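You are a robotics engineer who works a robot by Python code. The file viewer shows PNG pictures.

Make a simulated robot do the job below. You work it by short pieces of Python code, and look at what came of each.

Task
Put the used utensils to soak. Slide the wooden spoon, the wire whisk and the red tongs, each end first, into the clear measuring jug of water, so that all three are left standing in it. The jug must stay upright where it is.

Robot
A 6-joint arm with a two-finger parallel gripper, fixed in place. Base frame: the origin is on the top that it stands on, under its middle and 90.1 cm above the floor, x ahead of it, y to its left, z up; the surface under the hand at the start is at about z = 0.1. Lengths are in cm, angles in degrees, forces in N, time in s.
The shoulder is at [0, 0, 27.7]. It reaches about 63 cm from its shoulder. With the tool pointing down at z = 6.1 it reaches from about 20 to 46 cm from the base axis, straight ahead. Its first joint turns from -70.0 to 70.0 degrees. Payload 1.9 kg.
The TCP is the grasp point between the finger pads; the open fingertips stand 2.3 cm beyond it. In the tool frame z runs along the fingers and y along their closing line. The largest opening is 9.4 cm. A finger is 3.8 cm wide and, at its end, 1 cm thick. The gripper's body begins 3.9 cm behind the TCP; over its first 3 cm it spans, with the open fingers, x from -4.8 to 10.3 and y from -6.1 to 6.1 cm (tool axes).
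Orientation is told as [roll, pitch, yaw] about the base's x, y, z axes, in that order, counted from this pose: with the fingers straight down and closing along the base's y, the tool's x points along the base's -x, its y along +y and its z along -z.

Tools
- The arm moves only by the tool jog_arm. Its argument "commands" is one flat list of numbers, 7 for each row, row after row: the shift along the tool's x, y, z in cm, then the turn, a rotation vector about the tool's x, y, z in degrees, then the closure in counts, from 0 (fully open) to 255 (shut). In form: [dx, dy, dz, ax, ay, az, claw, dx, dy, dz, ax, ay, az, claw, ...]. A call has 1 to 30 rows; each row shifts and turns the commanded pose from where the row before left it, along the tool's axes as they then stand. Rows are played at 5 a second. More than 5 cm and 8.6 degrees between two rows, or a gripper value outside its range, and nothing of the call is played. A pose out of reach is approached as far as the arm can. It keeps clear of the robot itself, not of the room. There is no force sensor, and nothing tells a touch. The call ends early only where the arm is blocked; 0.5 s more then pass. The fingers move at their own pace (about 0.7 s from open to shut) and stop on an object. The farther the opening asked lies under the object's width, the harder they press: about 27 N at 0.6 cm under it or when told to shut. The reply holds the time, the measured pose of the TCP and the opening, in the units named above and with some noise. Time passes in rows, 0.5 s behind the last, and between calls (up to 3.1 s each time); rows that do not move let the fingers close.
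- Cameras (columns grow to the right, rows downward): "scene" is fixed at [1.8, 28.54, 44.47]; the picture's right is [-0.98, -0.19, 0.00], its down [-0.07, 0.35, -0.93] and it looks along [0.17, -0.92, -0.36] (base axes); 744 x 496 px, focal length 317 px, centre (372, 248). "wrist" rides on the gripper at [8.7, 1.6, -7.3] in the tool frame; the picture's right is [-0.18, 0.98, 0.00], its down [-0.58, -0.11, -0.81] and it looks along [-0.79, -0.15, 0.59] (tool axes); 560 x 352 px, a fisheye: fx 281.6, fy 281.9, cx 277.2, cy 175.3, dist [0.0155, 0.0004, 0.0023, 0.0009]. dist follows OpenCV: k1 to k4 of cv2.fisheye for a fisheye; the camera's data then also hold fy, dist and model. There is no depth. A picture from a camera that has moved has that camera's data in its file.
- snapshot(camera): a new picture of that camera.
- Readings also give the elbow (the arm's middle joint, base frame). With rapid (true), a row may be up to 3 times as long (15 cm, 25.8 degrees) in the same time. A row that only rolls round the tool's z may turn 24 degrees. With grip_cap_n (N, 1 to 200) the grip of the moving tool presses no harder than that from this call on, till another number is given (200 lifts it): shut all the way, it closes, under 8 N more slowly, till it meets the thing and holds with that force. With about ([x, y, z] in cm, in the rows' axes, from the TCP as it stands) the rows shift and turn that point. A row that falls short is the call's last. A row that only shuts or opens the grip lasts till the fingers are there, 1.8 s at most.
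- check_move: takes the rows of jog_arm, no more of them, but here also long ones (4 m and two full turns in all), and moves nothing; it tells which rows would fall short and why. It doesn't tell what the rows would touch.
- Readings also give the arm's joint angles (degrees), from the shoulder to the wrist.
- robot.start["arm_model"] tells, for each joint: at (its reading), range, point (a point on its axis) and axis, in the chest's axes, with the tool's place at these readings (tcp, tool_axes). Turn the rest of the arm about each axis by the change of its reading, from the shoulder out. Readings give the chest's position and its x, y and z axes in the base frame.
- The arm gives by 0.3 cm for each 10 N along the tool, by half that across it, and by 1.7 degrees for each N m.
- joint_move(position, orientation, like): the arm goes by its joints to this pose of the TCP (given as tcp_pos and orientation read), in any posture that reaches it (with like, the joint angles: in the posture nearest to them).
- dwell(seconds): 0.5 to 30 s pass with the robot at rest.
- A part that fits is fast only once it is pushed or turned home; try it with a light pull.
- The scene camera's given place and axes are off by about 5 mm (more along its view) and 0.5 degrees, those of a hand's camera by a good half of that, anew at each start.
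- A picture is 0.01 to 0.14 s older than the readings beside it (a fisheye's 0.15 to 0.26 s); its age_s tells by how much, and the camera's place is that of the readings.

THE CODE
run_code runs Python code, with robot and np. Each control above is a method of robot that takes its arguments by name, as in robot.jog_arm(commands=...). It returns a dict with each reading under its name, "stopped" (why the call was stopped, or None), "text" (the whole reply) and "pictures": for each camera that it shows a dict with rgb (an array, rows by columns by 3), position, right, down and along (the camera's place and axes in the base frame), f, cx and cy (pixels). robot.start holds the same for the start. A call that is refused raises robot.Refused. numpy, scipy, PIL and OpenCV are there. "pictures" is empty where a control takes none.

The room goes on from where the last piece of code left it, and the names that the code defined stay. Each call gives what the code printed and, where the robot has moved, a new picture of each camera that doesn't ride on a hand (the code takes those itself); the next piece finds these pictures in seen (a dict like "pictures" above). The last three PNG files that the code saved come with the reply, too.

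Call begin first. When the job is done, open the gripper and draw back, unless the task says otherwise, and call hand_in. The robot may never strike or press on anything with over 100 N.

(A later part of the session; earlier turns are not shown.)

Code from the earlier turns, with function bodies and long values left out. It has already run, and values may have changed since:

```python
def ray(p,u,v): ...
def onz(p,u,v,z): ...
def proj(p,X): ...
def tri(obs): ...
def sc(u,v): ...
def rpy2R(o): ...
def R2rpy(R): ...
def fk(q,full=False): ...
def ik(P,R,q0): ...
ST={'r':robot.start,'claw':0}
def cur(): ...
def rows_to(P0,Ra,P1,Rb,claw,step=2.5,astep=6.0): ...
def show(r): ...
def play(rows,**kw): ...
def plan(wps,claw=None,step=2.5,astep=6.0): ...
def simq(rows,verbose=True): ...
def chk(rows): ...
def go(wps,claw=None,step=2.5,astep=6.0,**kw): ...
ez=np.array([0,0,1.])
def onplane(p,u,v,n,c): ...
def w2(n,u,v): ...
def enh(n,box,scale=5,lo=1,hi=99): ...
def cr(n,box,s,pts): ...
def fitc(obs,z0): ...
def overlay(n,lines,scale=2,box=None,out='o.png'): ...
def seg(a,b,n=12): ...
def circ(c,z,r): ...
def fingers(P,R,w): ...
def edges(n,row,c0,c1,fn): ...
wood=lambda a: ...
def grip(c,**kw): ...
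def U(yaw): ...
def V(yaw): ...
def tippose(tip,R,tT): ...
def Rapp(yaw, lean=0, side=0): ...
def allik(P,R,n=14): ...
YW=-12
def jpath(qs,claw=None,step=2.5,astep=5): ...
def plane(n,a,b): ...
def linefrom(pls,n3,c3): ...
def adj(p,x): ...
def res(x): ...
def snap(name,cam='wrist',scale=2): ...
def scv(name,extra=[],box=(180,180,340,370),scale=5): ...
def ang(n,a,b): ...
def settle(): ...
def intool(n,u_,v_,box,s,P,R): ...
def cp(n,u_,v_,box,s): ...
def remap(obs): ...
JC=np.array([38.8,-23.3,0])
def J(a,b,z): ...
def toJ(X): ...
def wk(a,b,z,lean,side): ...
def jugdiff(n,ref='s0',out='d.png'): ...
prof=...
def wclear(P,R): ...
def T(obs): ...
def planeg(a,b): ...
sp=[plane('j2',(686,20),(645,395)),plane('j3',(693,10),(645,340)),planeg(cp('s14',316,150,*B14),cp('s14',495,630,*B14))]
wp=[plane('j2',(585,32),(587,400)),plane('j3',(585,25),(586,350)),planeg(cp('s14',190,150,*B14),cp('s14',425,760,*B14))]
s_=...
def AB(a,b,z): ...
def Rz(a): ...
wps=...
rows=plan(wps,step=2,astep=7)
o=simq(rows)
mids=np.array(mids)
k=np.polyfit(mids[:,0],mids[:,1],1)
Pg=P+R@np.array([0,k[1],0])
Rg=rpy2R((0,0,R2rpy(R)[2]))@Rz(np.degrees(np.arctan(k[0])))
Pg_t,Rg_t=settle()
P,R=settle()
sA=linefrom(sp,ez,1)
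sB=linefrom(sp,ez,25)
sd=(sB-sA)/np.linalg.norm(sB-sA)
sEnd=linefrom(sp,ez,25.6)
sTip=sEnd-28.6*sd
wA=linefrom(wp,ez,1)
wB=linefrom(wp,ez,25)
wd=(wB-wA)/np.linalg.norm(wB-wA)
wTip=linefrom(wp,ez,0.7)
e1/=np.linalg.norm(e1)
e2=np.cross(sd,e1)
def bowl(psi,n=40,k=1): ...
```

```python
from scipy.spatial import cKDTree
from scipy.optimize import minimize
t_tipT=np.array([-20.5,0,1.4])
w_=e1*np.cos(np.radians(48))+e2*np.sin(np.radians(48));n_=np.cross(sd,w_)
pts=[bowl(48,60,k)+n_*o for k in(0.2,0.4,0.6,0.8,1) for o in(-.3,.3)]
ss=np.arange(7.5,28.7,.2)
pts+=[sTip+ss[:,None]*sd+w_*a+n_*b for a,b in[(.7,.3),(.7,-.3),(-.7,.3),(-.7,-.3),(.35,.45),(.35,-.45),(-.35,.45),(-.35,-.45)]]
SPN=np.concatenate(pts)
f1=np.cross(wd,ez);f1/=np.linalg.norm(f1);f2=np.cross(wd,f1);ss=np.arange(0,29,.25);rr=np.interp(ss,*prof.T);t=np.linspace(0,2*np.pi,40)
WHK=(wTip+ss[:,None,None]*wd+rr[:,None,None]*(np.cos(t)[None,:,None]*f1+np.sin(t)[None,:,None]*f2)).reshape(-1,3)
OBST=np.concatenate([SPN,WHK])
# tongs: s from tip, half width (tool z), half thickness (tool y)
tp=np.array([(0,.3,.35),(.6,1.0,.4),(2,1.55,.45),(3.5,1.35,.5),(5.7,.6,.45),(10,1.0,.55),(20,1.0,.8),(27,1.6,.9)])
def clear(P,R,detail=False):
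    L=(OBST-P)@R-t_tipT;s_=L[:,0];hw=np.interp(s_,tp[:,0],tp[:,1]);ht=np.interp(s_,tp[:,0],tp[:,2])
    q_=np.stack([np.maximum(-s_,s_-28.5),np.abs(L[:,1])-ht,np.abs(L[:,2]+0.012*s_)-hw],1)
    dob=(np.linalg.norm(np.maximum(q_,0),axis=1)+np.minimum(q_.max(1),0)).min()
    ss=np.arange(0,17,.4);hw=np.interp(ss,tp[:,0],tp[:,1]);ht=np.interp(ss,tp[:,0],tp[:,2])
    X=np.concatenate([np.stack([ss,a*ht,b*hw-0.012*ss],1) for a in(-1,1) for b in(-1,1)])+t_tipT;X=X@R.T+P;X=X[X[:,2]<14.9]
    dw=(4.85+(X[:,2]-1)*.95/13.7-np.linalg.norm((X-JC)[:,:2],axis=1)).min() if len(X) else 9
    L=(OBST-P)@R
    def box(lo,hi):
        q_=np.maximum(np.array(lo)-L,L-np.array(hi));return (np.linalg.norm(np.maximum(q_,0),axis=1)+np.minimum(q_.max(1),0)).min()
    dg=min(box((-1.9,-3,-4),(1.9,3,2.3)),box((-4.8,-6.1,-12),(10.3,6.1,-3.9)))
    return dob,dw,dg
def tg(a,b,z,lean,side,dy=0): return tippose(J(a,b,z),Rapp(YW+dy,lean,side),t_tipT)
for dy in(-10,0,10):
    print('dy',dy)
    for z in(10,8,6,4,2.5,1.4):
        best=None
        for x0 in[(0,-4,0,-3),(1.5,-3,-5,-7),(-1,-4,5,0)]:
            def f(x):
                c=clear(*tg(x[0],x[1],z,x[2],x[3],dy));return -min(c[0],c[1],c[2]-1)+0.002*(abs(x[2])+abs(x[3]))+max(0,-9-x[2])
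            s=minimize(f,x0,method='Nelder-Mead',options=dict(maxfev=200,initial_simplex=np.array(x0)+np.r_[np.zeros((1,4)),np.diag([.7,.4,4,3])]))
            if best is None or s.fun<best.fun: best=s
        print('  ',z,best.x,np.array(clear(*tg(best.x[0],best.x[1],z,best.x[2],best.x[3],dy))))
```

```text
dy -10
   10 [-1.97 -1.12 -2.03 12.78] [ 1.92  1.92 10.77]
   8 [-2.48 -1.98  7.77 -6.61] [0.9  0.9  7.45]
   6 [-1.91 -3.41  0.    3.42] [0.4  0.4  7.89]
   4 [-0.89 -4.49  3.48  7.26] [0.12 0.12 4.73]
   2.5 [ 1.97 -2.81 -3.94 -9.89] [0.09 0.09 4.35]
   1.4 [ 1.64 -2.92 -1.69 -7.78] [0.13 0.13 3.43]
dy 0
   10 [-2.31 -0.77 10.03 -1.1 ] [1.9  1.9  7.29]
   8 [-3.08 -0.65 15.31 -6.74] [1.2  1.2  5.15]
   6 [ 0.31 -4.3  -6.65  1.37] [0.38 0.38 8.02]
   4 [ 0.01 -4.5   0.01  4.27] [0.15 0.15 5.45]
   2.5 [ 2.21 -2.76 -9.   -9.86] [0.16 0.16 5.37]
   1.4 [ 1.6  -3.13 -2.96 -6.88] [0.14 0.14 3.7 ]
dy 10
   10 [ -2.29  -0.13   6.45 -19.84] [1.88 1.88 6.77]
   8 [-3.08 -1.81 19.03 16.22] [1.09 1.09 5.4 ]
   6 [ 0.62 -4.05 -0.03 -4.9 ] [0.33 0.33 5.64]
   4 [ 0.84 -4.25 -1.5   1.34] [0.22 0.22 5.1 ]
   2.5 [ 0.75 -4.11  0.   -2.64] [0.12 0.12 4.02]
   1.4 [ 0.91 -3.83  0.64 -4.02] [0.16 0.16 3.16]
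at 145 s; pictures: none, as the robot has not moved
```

```python
for name,x0s,dys in [('between',[(3,-1.6,0,0),(2.8,-1.8,-6,3)],(-15,0)),('left',[(2.5,3.3,0,3),(2.8,2.8,-5,7)],(-35,-15)),('near',[(-3.3,2.5,0,0),(-2,-3.5,0,0)],(0,))]:
  for dy in dys:
    print(name,'dy',dy)
    for z in(8,6,4,1.4):
        best=None
        for x0 in x0s:
            def f(x):
                c=clear(*tg(x[0],x[1],z,x[2],x[3],dy));return -min(c[0],c[1],c[2]-.5)+0.002*(abs(x[2])+abs(x[3]))+max(0,-12-x[2])+max(0,np.hypot(x[0]-x0[0],x[1]-x0[1])-1)
            s=minimize(f,x0,method='Nelder-Mead',options=dict(maxfev=160,initial_simplex=np.array(x0)+np.r_[np.zeros((1,4)),np.diag([.4,.3,-4,3])]))
            if best is None or s.fun<best.fun: best=s
        print('  ',z,best.x,np.array(clear(*tg(best.x[0],best.x[1],z,best.x[2],best.x[3],dy))))
import matplotlib;matplotlib.use('Agg');import matplotlib.pyplot as plt
fig,ax=plt.subplots(figsize=(9,9));O=np.array([toJ(x) for x in OBST[::2]]);O=O[O[:,2]<22]
s_=ax.scatter(-O[:,1],O[:,0],c=O[:,2],s=3,cmap='jet');plt.colorbar(s_)
t=np.linspace(0,2*np.pi,99)
for r_ in(4.85,5.3,5.8): ax.plot(r_*np.cos(t),r_*np.sin(t),'k',lw=.5)
ax.set_aspect('equal');ax.grid();ax.set_xlabel('-v');ax.set_ylabel('u');plt.savefig('plan.png',dpi=90)
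```

```text
between dy -15
   8 [ 3.02 -2.1   0.65  8.75] [0.28 0.28 4.33]
   6 [ 2.6  -2.32  2.95  7.62] [0.28 0.27 3.01]
   4 [ 2.27 -2.22  6.91  4.92] [0.3  0.3  1.21]
   1.4 [ 2.67 -1.49  4.37 -0.5 ] [0.22 0.22 0.72]
between dy 0
   8 [ 3.19 -1.58  3.01  2.62] [0.27 0.27 3.92]
   6 [ 2.81 -1.91  2.91  3.93] [0.37 0.37 3.32]
   4 [ 2.66 -1.95  3.59  3.35] [0.29 0.32 2.18]
   1.4 [ 2.68 -1.59  3.88  0.43] [0.22 0.22 0.72]
left dy -35
   8 [ 2.75  3.91 -0.   -4.5 ] [0.15 0.15 6.82]
   6 [ 2.73  3.8  -0.77  0.05] [-0.02 -0.02  6.12]
   4 [2.59 3.66 0.12 4.03] [-0.11 -0.11  5.04]
   1.4 [ 2.49  3.52 -0.02  3.7 ] [-0.11 -0.11  3.93]
left dy -15
   8 [  2.01   4.17 -12.    -1.11] [ 0.17  0.17 10.24]
   6 [ 2.14  4.23 -8.19 -2.95] [-0.09 -0.09  8.17]
   4 [ 1.93  4.11 -1.86  1.57] [-0.26 -0.26  5.75]
   1.4 [2.22 3.53 3.1  3.78] [-0.38 -0.38  2.8 ]
near dy 0
   8 [-1.95 -2.5  -8.14  8.25] [ 0.81  0.81 11.58]
   6 [-1.74 -3.43  0.37  0.35] [0.25 0.25 7.82]
   4 [-2.06 -3.55 -4.   13.43] [0.01 0.02 8.68]
   1.4 [-2.06 -3.24  0.    1.26] [-0.39 -0.13  6.06]
Traceback (most recent call last):
  File "code56", line 13, in <module>
    import matplotlib;matplotlib.use('Agg');import matplotlib.pyplot as plt
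    ^^^^^^^^^^^^^^^^^
ModuleNotFoundError: No module named 'matplotlib'
at 145 s; pictures: none, as the robot has not moved
```

```python
TV=[('s19',P.copy(),R.copy())]
q0=np.array(ST['r']['joint angles'])
Pt,Rt=tg(-7,-1.6,20,3,0)
qs=allik(Pt,Rt);print(Pt,qs);qt=[q for q in qs if q[5]<0][0]
qa=ik(P+[0,0,6],R,q0)[0];q1=np.array([56,10,0,120,-10,-10,-106.])
rows,poses=jpath([q0,qa,q1,qt],step=2.2,astep=4.5)
for q,P_,R_ in poses[::3]:
    T_=P_+R_@t_tipT;print(q,P_,'tip',toJ(T_),np.array(clear(P_,R_)))
n1=[i for i,x in enumerate(poses) if np.abs(x[0]-q1).max()<1e-6][0]+1
r=play(rows[:n1]);P,R=settle();TV.append(('s20',P,R))
scv('s20',[(np.array([P+R@t_tipT]),'yellow')],box=(230,160,370,290),scale=7)
if abs(r['joint angles'][5]-q1[5])<5 and r['width']>1.2:
    rows,poses=jpath([np.array(r['joint angles']),qt],step=2.2,astep=4.5);r=play(rows)
P,R=settle();TV.append(('s21',P,R))
scv('s21',[(np.array([P+R@t_tipT]),'yellow')],box=(190,160,330,290),scale=7)
p=snap('t12')
```

```text
[ 31.3  -23.34  40.55] [array([  52.95,   11.92,    0.  ,  117.5 ,  -39.81,  -60.81, -123.66]), array([ 52.99,  11.92,   0.  , 117.48, 107.41,  60.83,  23.66])]
[  55.33   46.05    0.    117.57   -5.46   18.83 -103.91] [ 16.05 -23.3    8.38] tip [-10.95  12.37   6.91] [ 11.69 -15.65  14.05]
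[  55.43   36.03    0.    118.47   -7.75   24.26 -106.08] [ 16.51 -24.25  13.22] tip [-10.66  11.72  11.31] [ 12.03 -14.73  16.44]
[  55.57   29.7     0.    118.84   -8.3    15.93 -106.06] [ 18.18 -27.04  16.96] tip [-9.42  9.69 13.55] [ 10.75 -12.69  17.35]
[  55.71   23.36    0.    119.22   -8.85    7.59 -106.04] [ 19.67 -29.25  21.44] tip [-8.22  7.79 16.23] [10.95  9.   18.39]
[  55.85   17.03    0.    119.59   -9.39   -0.74 -106.02] [ 20.88 -30.72  26.55] tip [-7.15  6.12 19.37] [12.2   9.   19.58]
[  55.98   10.7     0.    119.96   -9.94   -9.07 -106.  ] [ 21.72 -31.32  32.11] tip [-6.26  4.76 22.93] [12.95  9.   21.22]
[  55.66   10.21    0.    119.73  -13.28  -15.59 -107.94] [ 22.88 -31.46  33.9 ] tip [-6.8   4.18 22.37] [12.98  9.   20.84]
[  55.16   10.53    0.    119.31  -18.2   -23.97 -110.86] [ 24.63 -31.15  35.59] tip [-7.55  3.23 21.15] [12.87  9.   19.93]
[  54.66   10.84    0.    118.9   -23.12  -32.36 -113.77] [ 26.44 -30.25  37.15] tip [-8.02  2.05 20.27] [12.54  9.   19.24]
[  54.16   11.16    0.    118.49  -28.04  -40.74 -116.68] [ 28.16 -28.79  38.5 ] tip [-8.15  0.79 19.77] [12.28  9.   18.88]
[  53.65   11.48    0.    118.08  -32.96  -49.12 -119.6 ] [ 29.7  -26.8   39.58] tip [-7.91 -0.4  19.63] [11.73  9.   18.83]
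[  53.15   11.79    0.    117.66  -37.87  -57.51 -122.51] [ 30.93 -24.39  40.34] tip [-7.32 -1.33 19.84] [11.17  9.   18.83]
t 149.6 tcp [21.77, -31.36, 32.7] ori [-54.6, 24.8, 53.1] w 1.41 q [56.3, 10.0, 0.0, 120.1, -12.6, -10.0, -103.5] stopped None
t 154.5 tcp [31.25, -23.24, 40.45] ori [-2.7, 87.4, 165.3] w 1.41 q [53.0, 12.1, 0.0, 117.7, -39.3, -61.5, -123.8] stopped None
at 155 s; pictures: scene, s20.png, s21.png, t12.png
```

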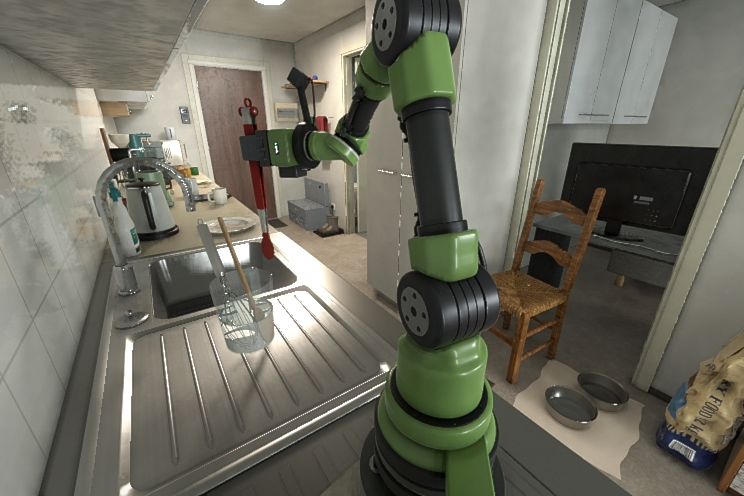

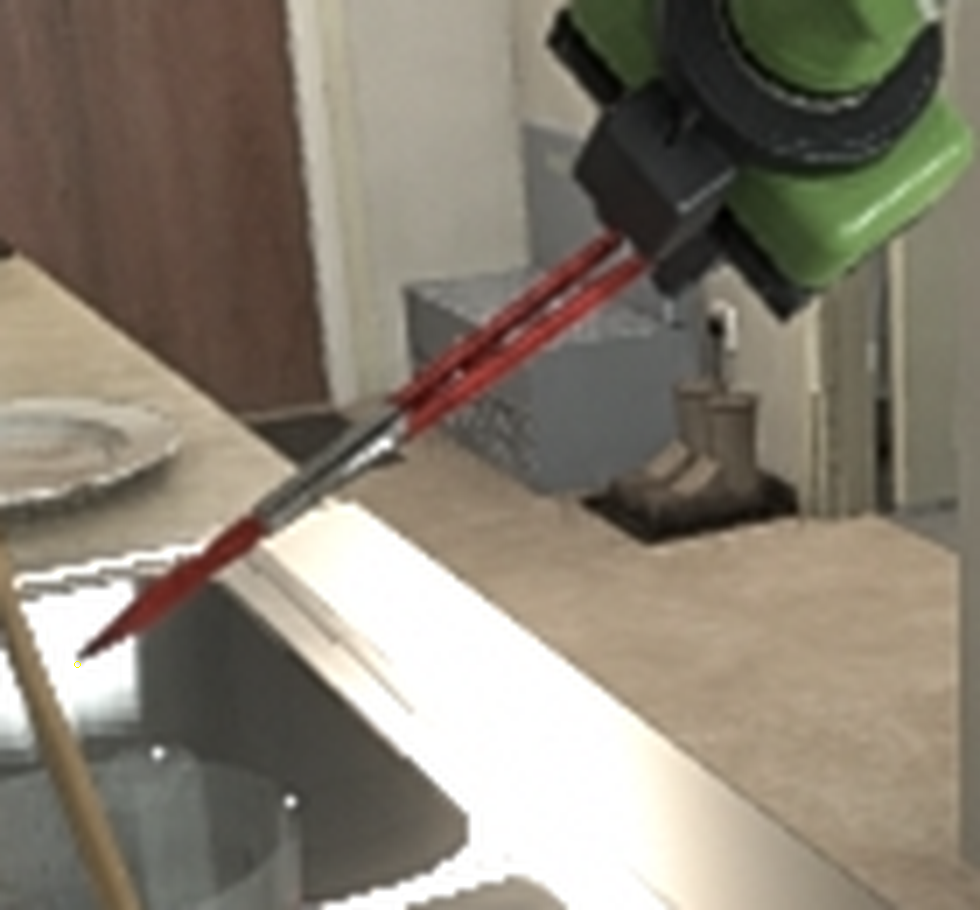

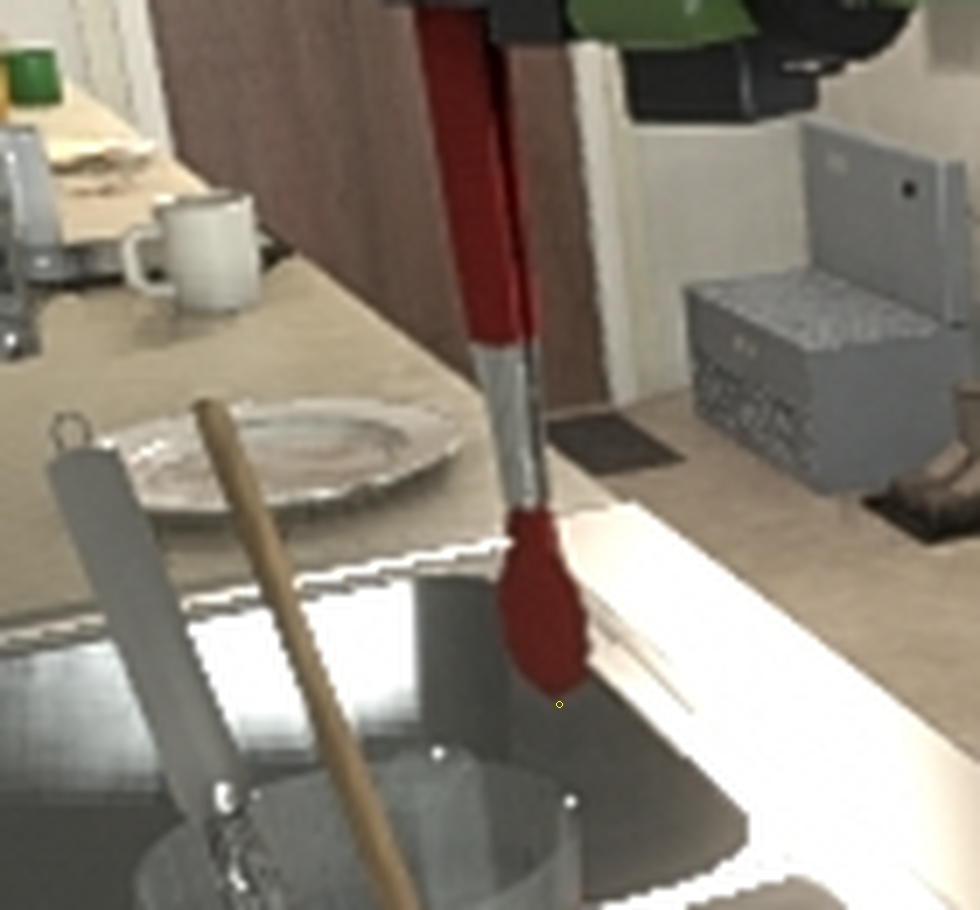

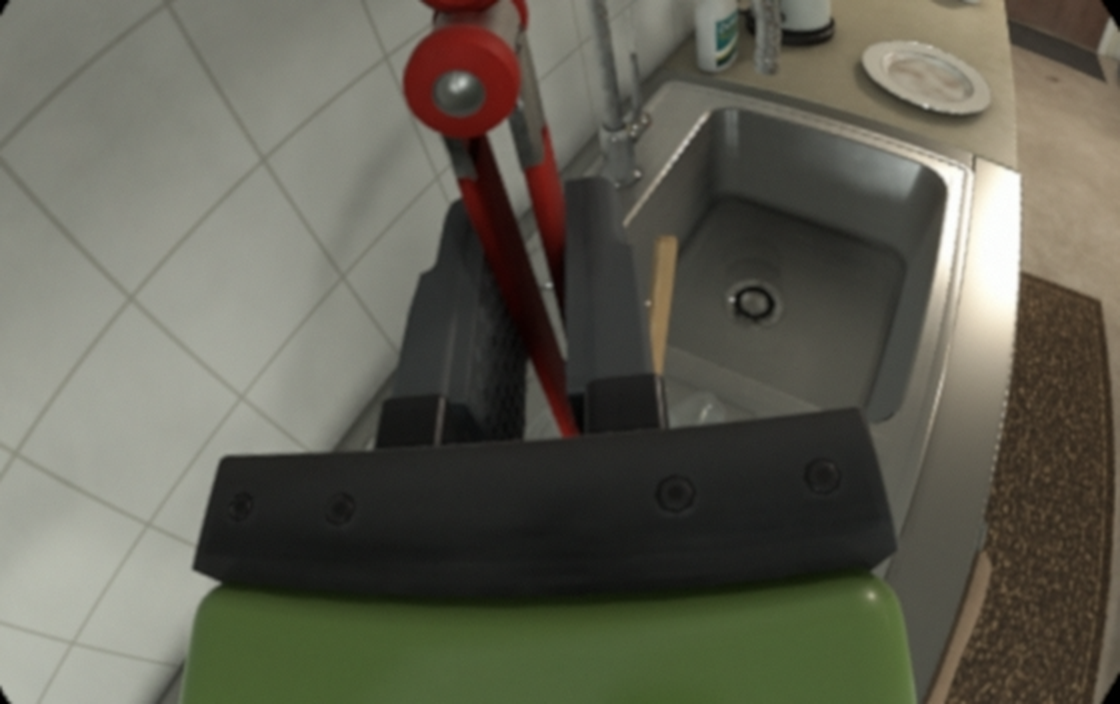

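```python
t_tipT=np.array([-20.4,0,1.4])
path=[(2.3,-1.6,17,3,1),(2.6,-1.65,12,3,2),(2.6,-1.8,8,3,2.5),(2.5,-1.9,6,3,3),(2.45,-1.9,4,3.5,2.5),(2.45,-1.65,1.3,4,0.5)]
for a in path: print(a,np.array(clear(*tg(*a))))
r=go([tg(*path[0])],step=1.3,astep=3);P,R=settle();print(toJ(P+R@t_tipT))
r=go([tg(*path[1])],step=0.8,astep=2);P,R=settle();print(toJ(P+R@t_tipT))
scv('s22',[(np.array([P+R@t_tipT]),'yellow')],box=(170,170,320,370),scale=5)
r=go([tg(*path[2])],step=0.5,astep=1);P,R=settle();print(toJ(P+R@t_tipT),clear(P,R))
scv('s23',[(np.array([P+R@t_tipT]),'yellow')],box=(170,170,320,370),scale=5)
jugdiff('s23','s14')
```

```text
(2.3, -1.6, 17, 3, 1) [ 1.85  9.   10.27]
(2.6, -1.65, 12, 3, 2) [0.26 1.05 6.31]
(2.6, -1.8, 8, 3, 2.5) [-0.16  0.72  4.29]
(2.5, -1.9, 6, 3, 3) [0.08 0.63 3.41]
(2.45, -1.9, 4, 3.5, 2.5) [0.15 0.51 2.28]
(2.45, -1.65, 1.3, 4, 0.5) [0.1  0.39 0.8 ]
rows 8 maxerr 0.00 maxdq 3.0 qend [  41.57   29.64    0.     98.41  -31.27  -51.54 -133.64]
t 157.2 tcp [40.44, -25.1, 37.51] ori [20.3, 86.7, -171.8] w 1.41 q [41.8, 29.8, 0.0, 98.1, -31.6, -51.5, -133.5] stopped None
[ 2.32 -1.82 16.96]
rows 7 maxerr 0.00 maxdq 1.7 qend [  40.81   36.45    0.    102.46  -21.09  -60.88 -142.03]
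t 159.6 tcp [40.87, -24.62, 32.44] ori [28.1, 86.3, -164.0] w 1.41 q [40.7, 36.1, 0.0, 102.7, -21.2, -60.4, -141.8] stopped None
[ 2.52 -1.48 11.99]
rows 9 maxerr 0.00 maxdq 0.9 qend [  40.76   42.82    0.    104.08  -15.25  -68.72 -145.77]
t 162.4 tcp [40.77, -24.7, 28.69] ori [43.4, 86.2, -148.8] w 1.41 q [40.8, 42.6, 0.0, 104.2, -15.2, -68.8, -145.9] stopped None
[ 2.59 -1.9   8.24] (np.float64(-0.2247575840910983), np.float64(0.7014157948468913), np.float64(4.444011570610829))
at 163 s; pictures: scene, s22.png, s23.png, d.png
```

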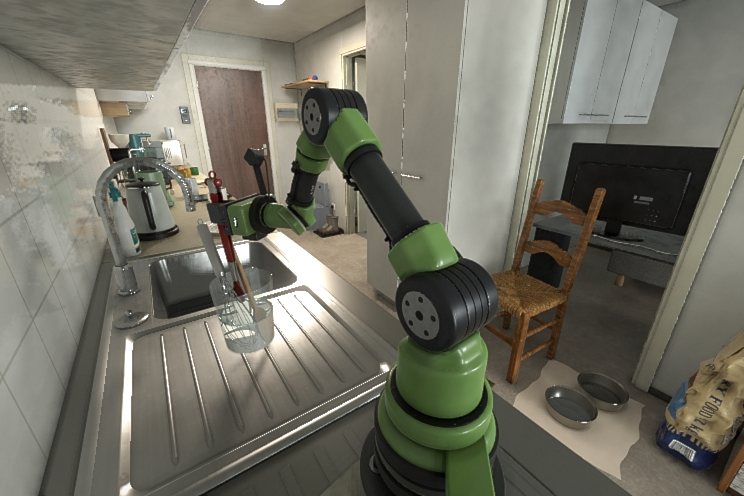

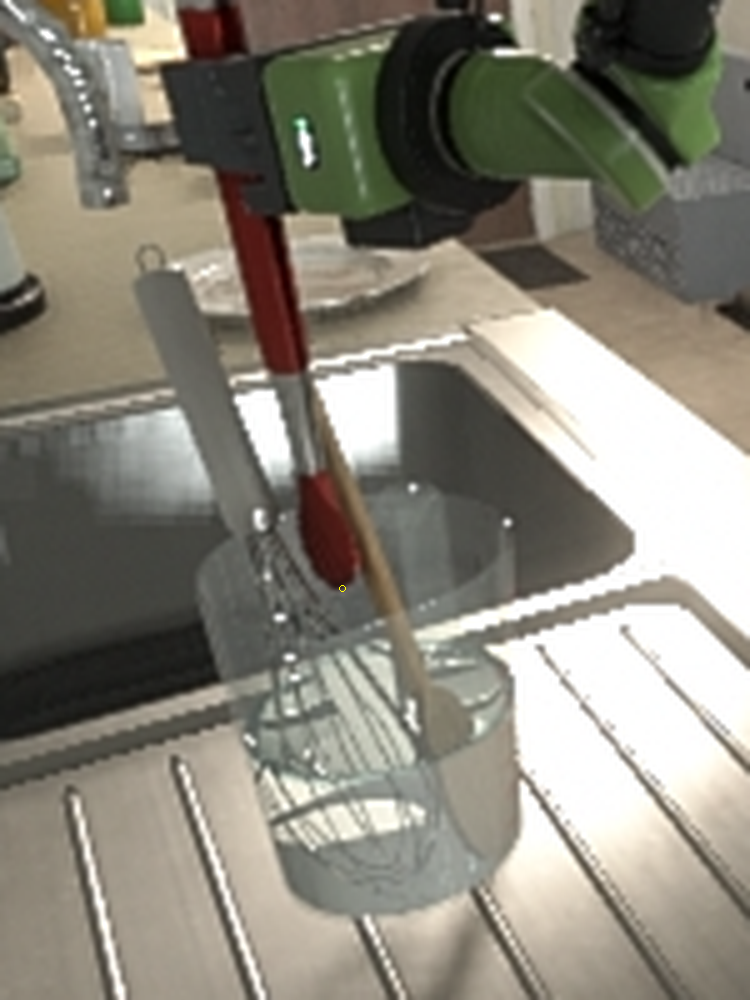

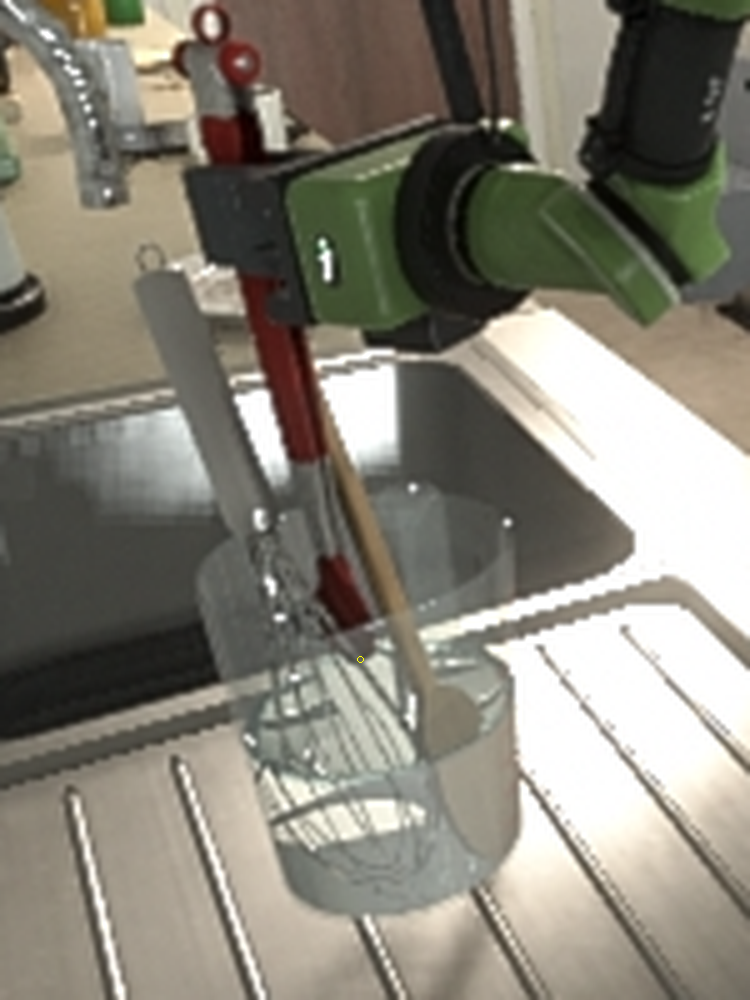

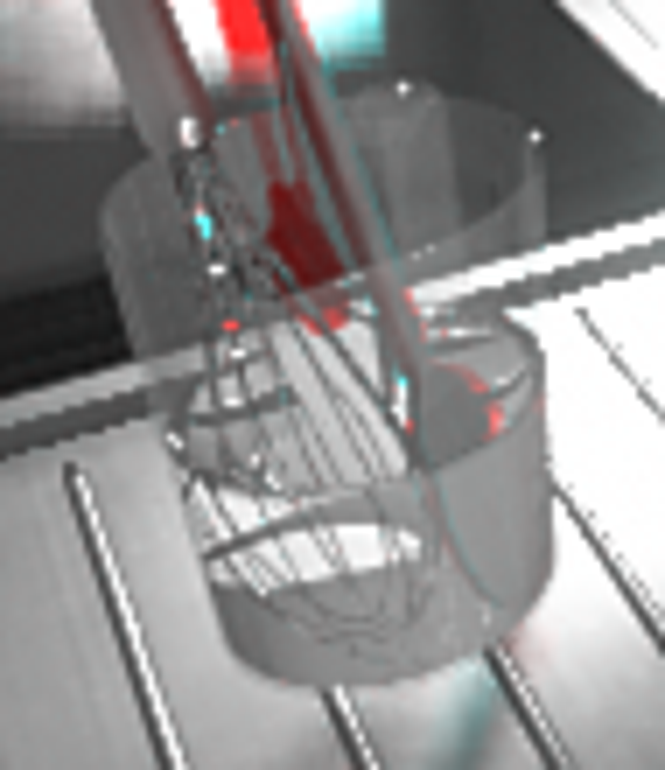

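```python
r=go([tg(*path[3]),tg(*path[4])],step=0.5,astep=1);P,R=settle();print(toJ(P+R@t_tipT),np.array(clear(P,R)))
scv('s24',[(np.array([P+R@t_tipT]),'yellow')],box=(170,170,320,370),scale=5)
r=go([tg(2.35,-1.7,1.35,4,0.5)],step=0.4,astep=1);P,R=settle();print(toJ(P+R@t_tipT),np.array(clear(P,R)))
scv('s25',[(np.array([P+R@t_tipT]),'yellow')],box=(170,170,320,370),scale=5)
jugdiff('s25','s14')
p=snap('t13')
```

```text
rows 10 maxerr 0.00 maxdq 0.8 qend [  40.87   49.77    0.    103.68  -11.44  -74.88 -147.67]
t 165.4 tcp [40.87, -24.69, 24.22] ori [34.9, 85.8, -157.3] w 1.41 q [40.9, 50.2, 0.0, 103.4, -11.4, -75.1, -147.6] stopped None
[ 2.46 -1.81  3.79] [0.18 0.53 2.18]
rows 7 maxerr 0.00 maxdq 0.7 qend [  41.64   54.85    0.    101.51  -10.83  -77.57 -146.06]
t 167.6 tcp [40.67, -25.27, 21.85] ori [8.9, 85.8, 177.1] w 1.41 q [41.7, 54.6, 0.0, 101.7, -11.2, -77.3, -146.2] stopped None
[ 2.09 -1.77  1.36] [-0.07  0.65  1.05]
at 168 s; pictures: scene, s25.png, d.png, t13.png
```

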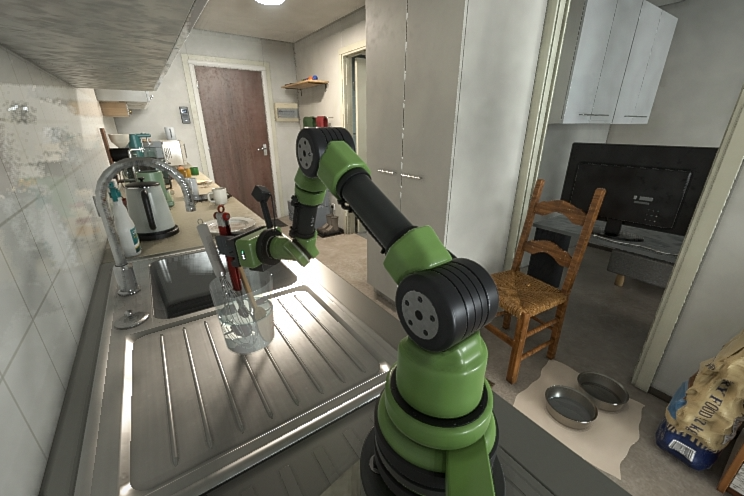

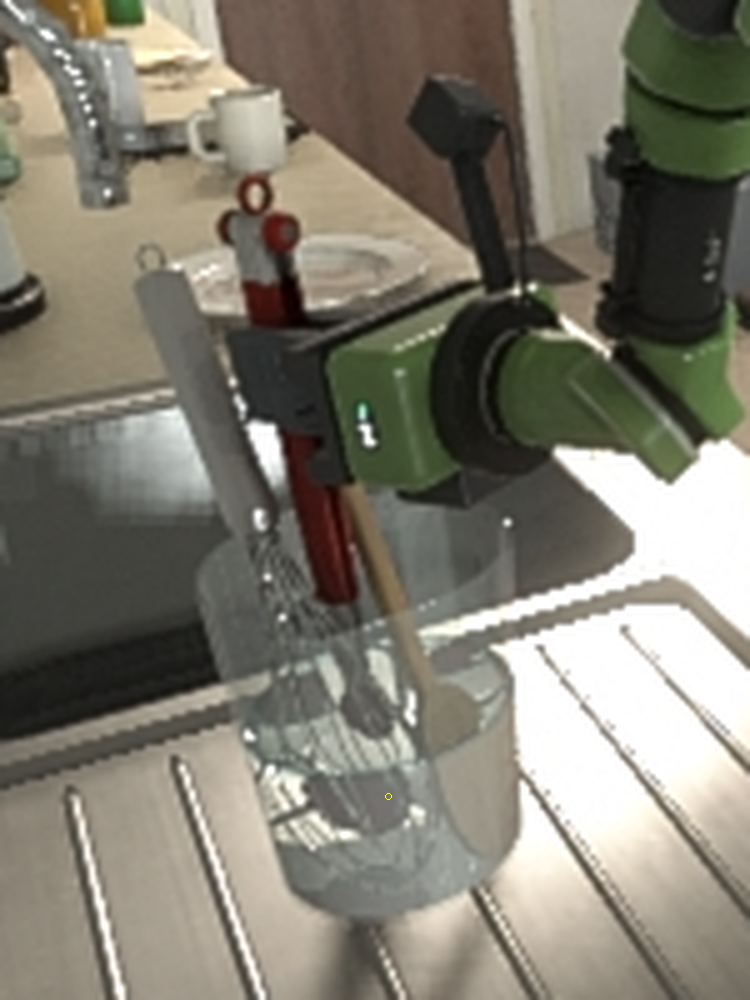

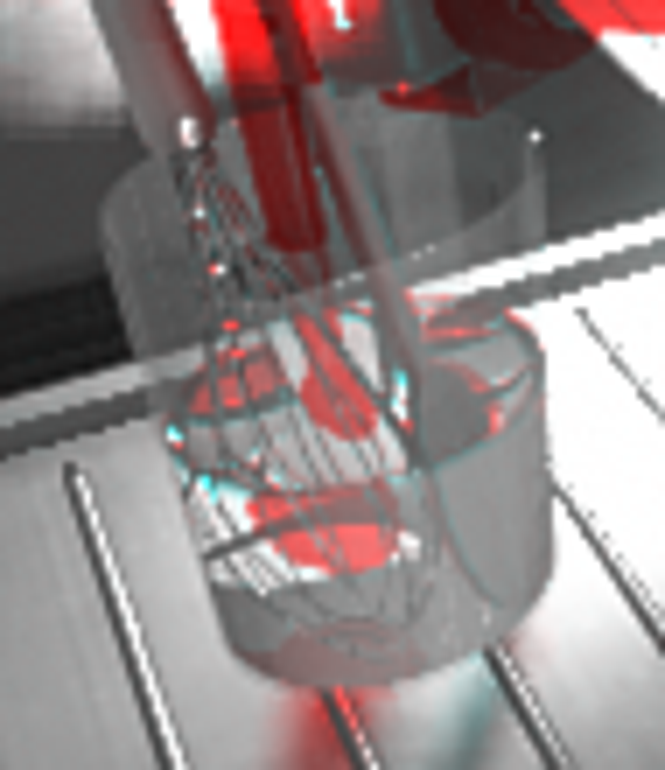

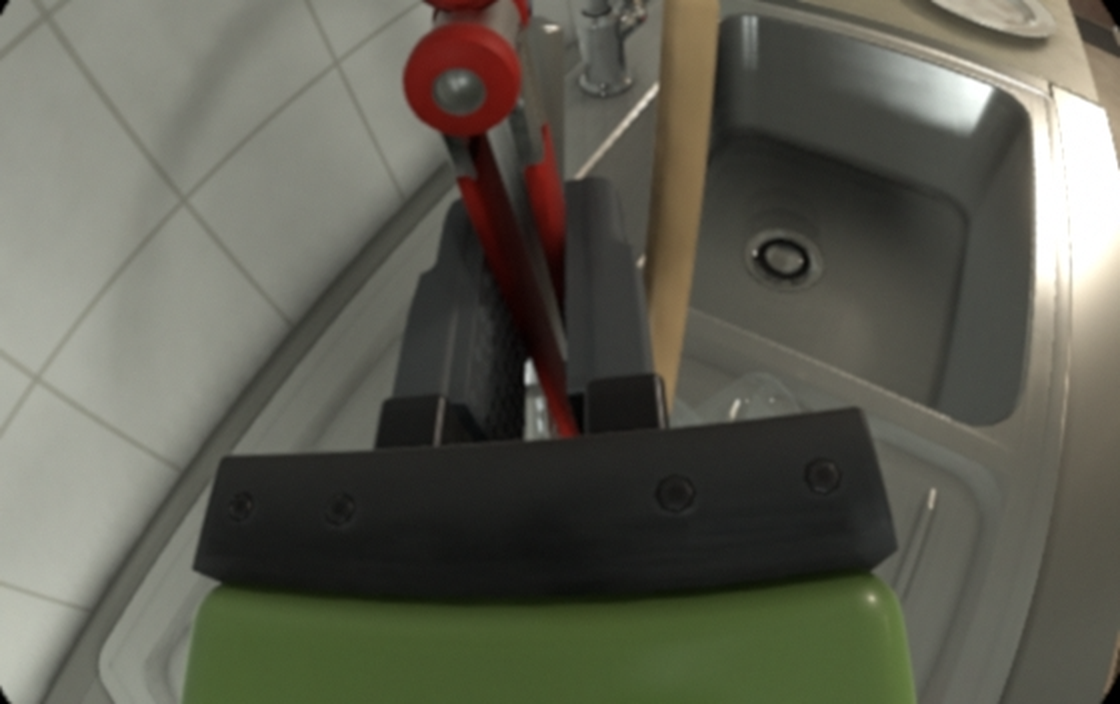

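```python
P,R=cur()
r=go([(P+[0,0,-0.35],R)],step=0.2);P,R=settle();print(toJ(P+R@t_tipT))
r=grip(206);settle()
scv('s26',[],box=(170,170,320,370),scale=5)
jugdiff('s26','s14')
p=snap('t14')
```

```text
rows 2 maxerr 0.00 maxdq 0.3 qend [  41.78   55.18    0.    101.76  -10.86  -77.78 -146.38]
t 168.9 tcp [40.68, -25.3, 21.55] ori [8.6, 85.7, 176.7] w 1.41 q [41.7, 55.2, 0.0, 101.5, -10.9, -77.7, -146.3] stopped None
[ 2.14 -1.79  1.08]
t 170.0 tcp [40.56, -25.24, 21.42] ori [7.1, 86.2, 175.1] w 2.01 q [41.7, 55.5, 0.0, 101.4, -10.6, -78.4, -146.0] stopped None
at 170 s; pictures: scene, s26.png, d.png, t14.png
```

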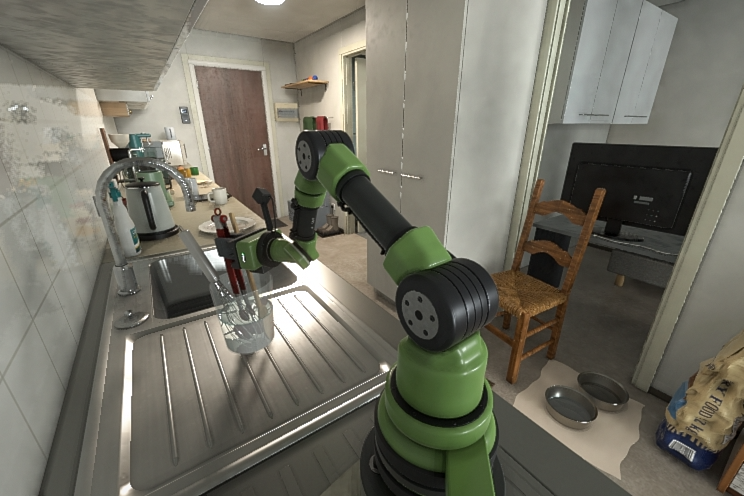

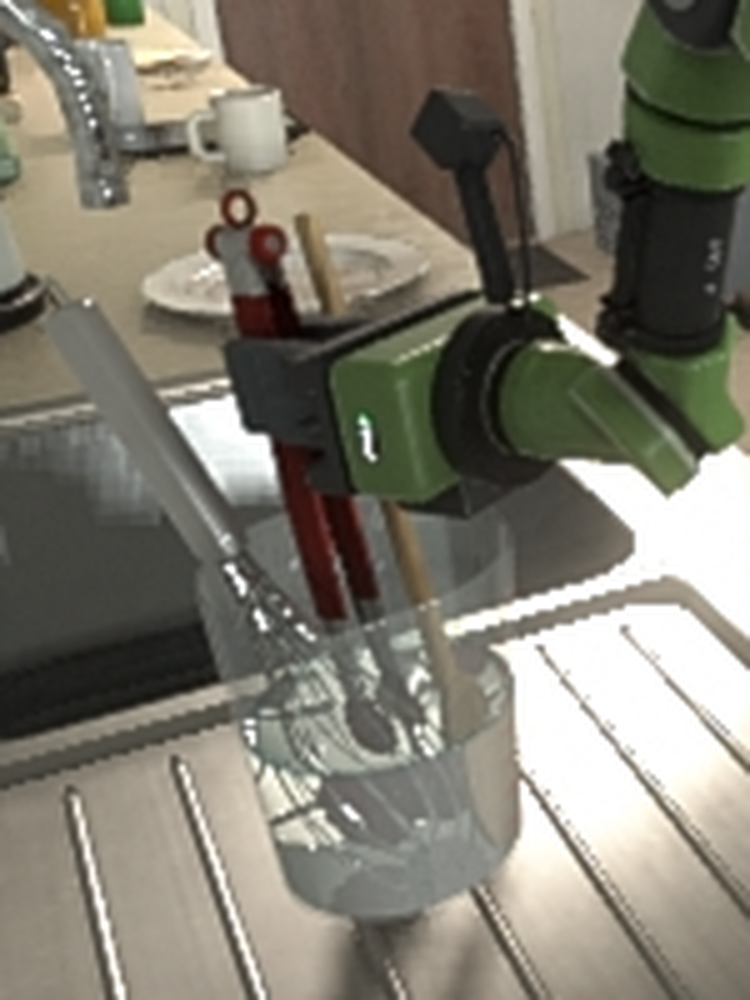

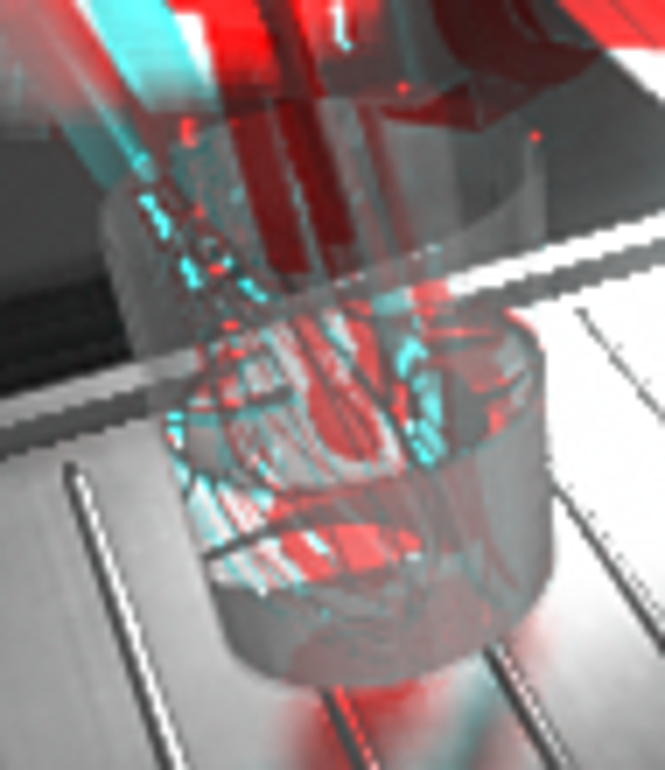

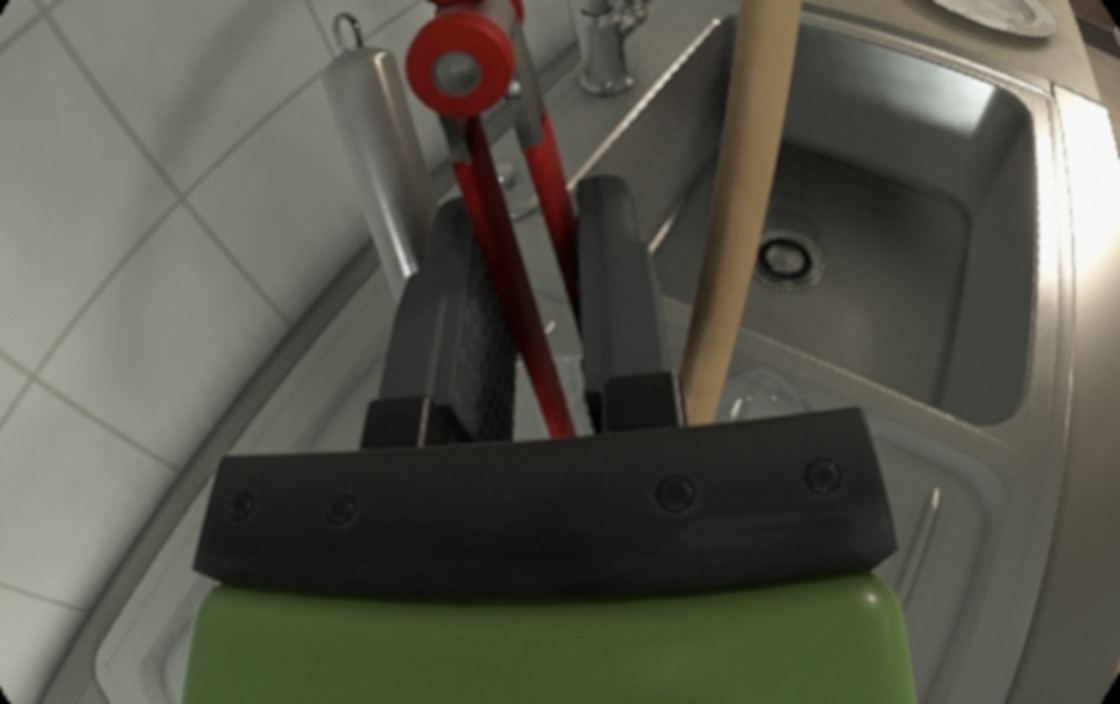

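```python
r=grip(194);settle();show(ST['r'])
scv('s27',[],box=(160,170,320,370),scale=5)
jugdiff('s27','s14')
p=snap('t15')
```

```text
t 171.0 tcp [40.58, -25.26, 21.41] ori [8.2, 86.1, 176.2] w 2.22 q [41.7, 55.6, 0.0, 101.3, -10.6, -78.4, -146.1] stopped None
t 171.5 tcp [40.59, -25.27, 21.42] ori [8.0, 86.1, 176.1] w 2.24 q [41.7, 55.6, 0.0, 101.3, -10.6, -78.3, -146.1] stopped None
at 172 s; pictures: scene, s27.png, d.png, t15.png
```

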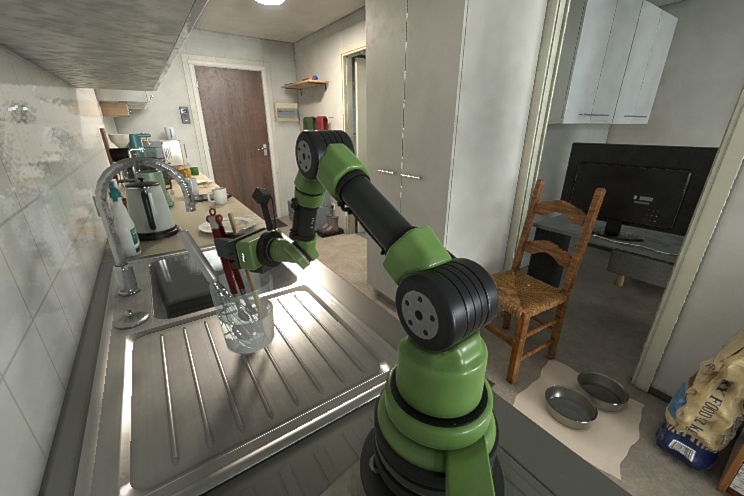

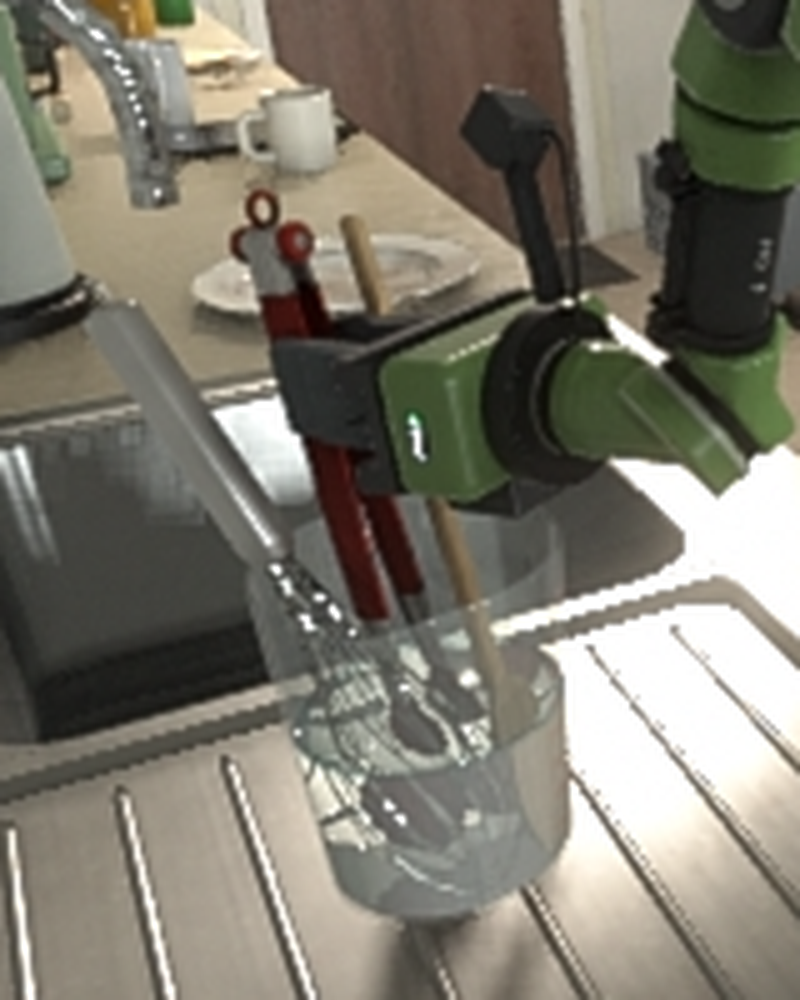

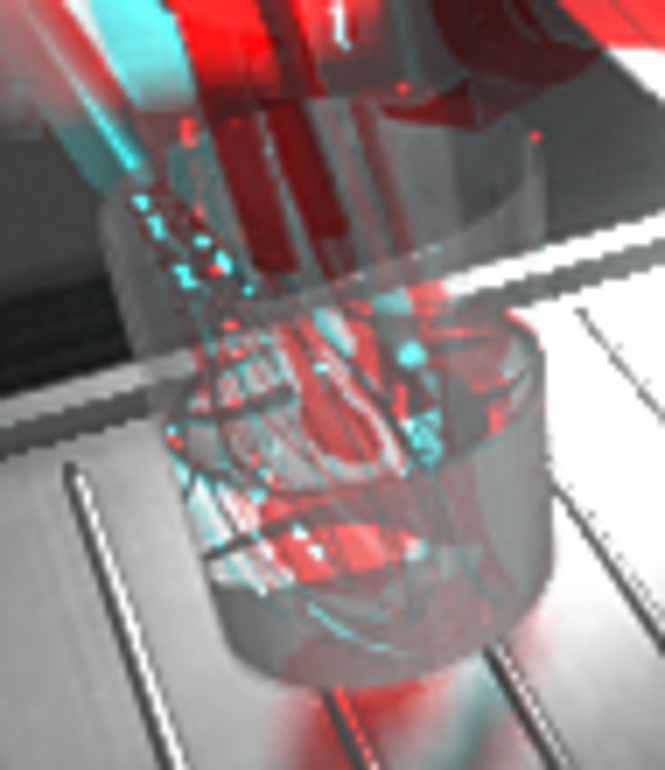

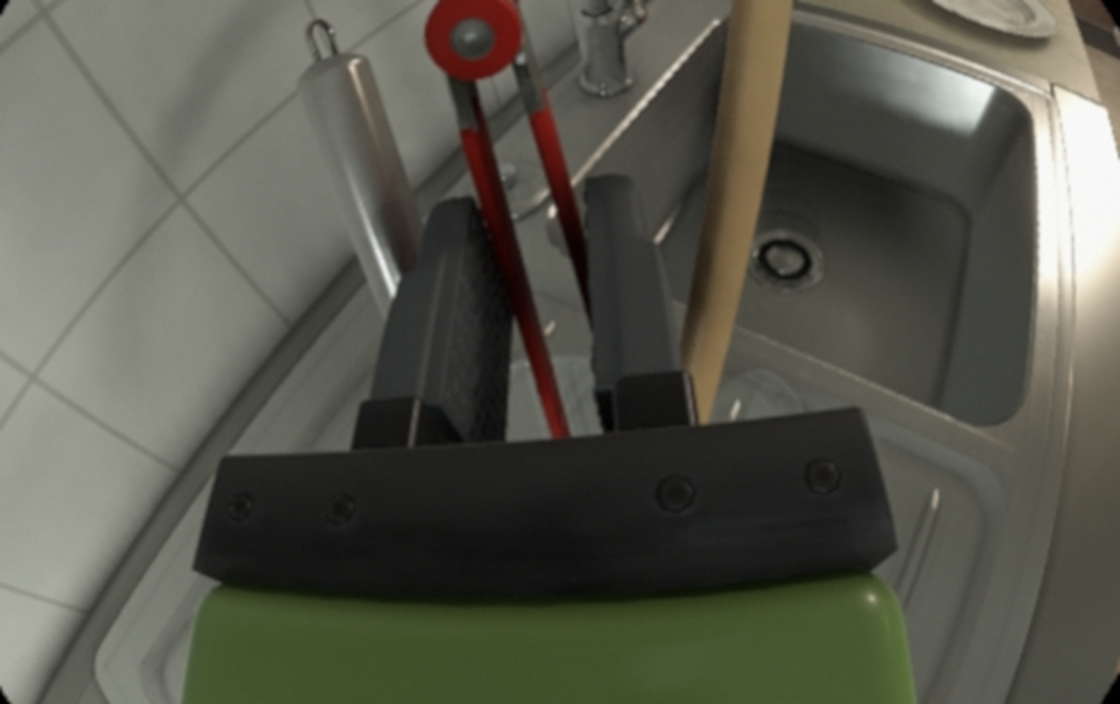

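```python
r=grip(183);settle();show(ST['r'])
r=grip(170);ST['r']=robot.dwell(seconds=1.5);show(ST['r'])
scv('s28',[],box=(160,170,320,370),scale=5)
jugdiff('s28','s14')
p=snap('t16')
```

```text
t 172.1 tcp [40.58, -25.26, 21.41] ori [7.9, 86.1, 176.0] w 2.67 q [41.8, 55.6, 0.0, 101.3, -10.7, -78.3, -146.1] stopped None
t 172.7 tcp [40.58, -25.26, 21.41] ori [7.9, 86.1, 175.9] w 2.67 q [41.8, 55.6, 0.0, 101.3, -10.7, -78.3, -146.0] stopped None
t 173.2 tcp [40.58, -25.26, 21.41] ori [7.9, 86.1, 175.9] w 3.14 q [41.8, 55.6, 0.0, 101.3, -10.7, -78.3, -146.0] stopped None
t 174.8 tcp [40.58, -25.26, 21.41] ori [7.9, 86.1, 175.9] w 3.14 q [41.8, 55.6, 0.0, 101.3, -10.7, -78.3, -146.1] stopped None
at 175 s; pictures: scene, s28.png, d.png, t16.png
```

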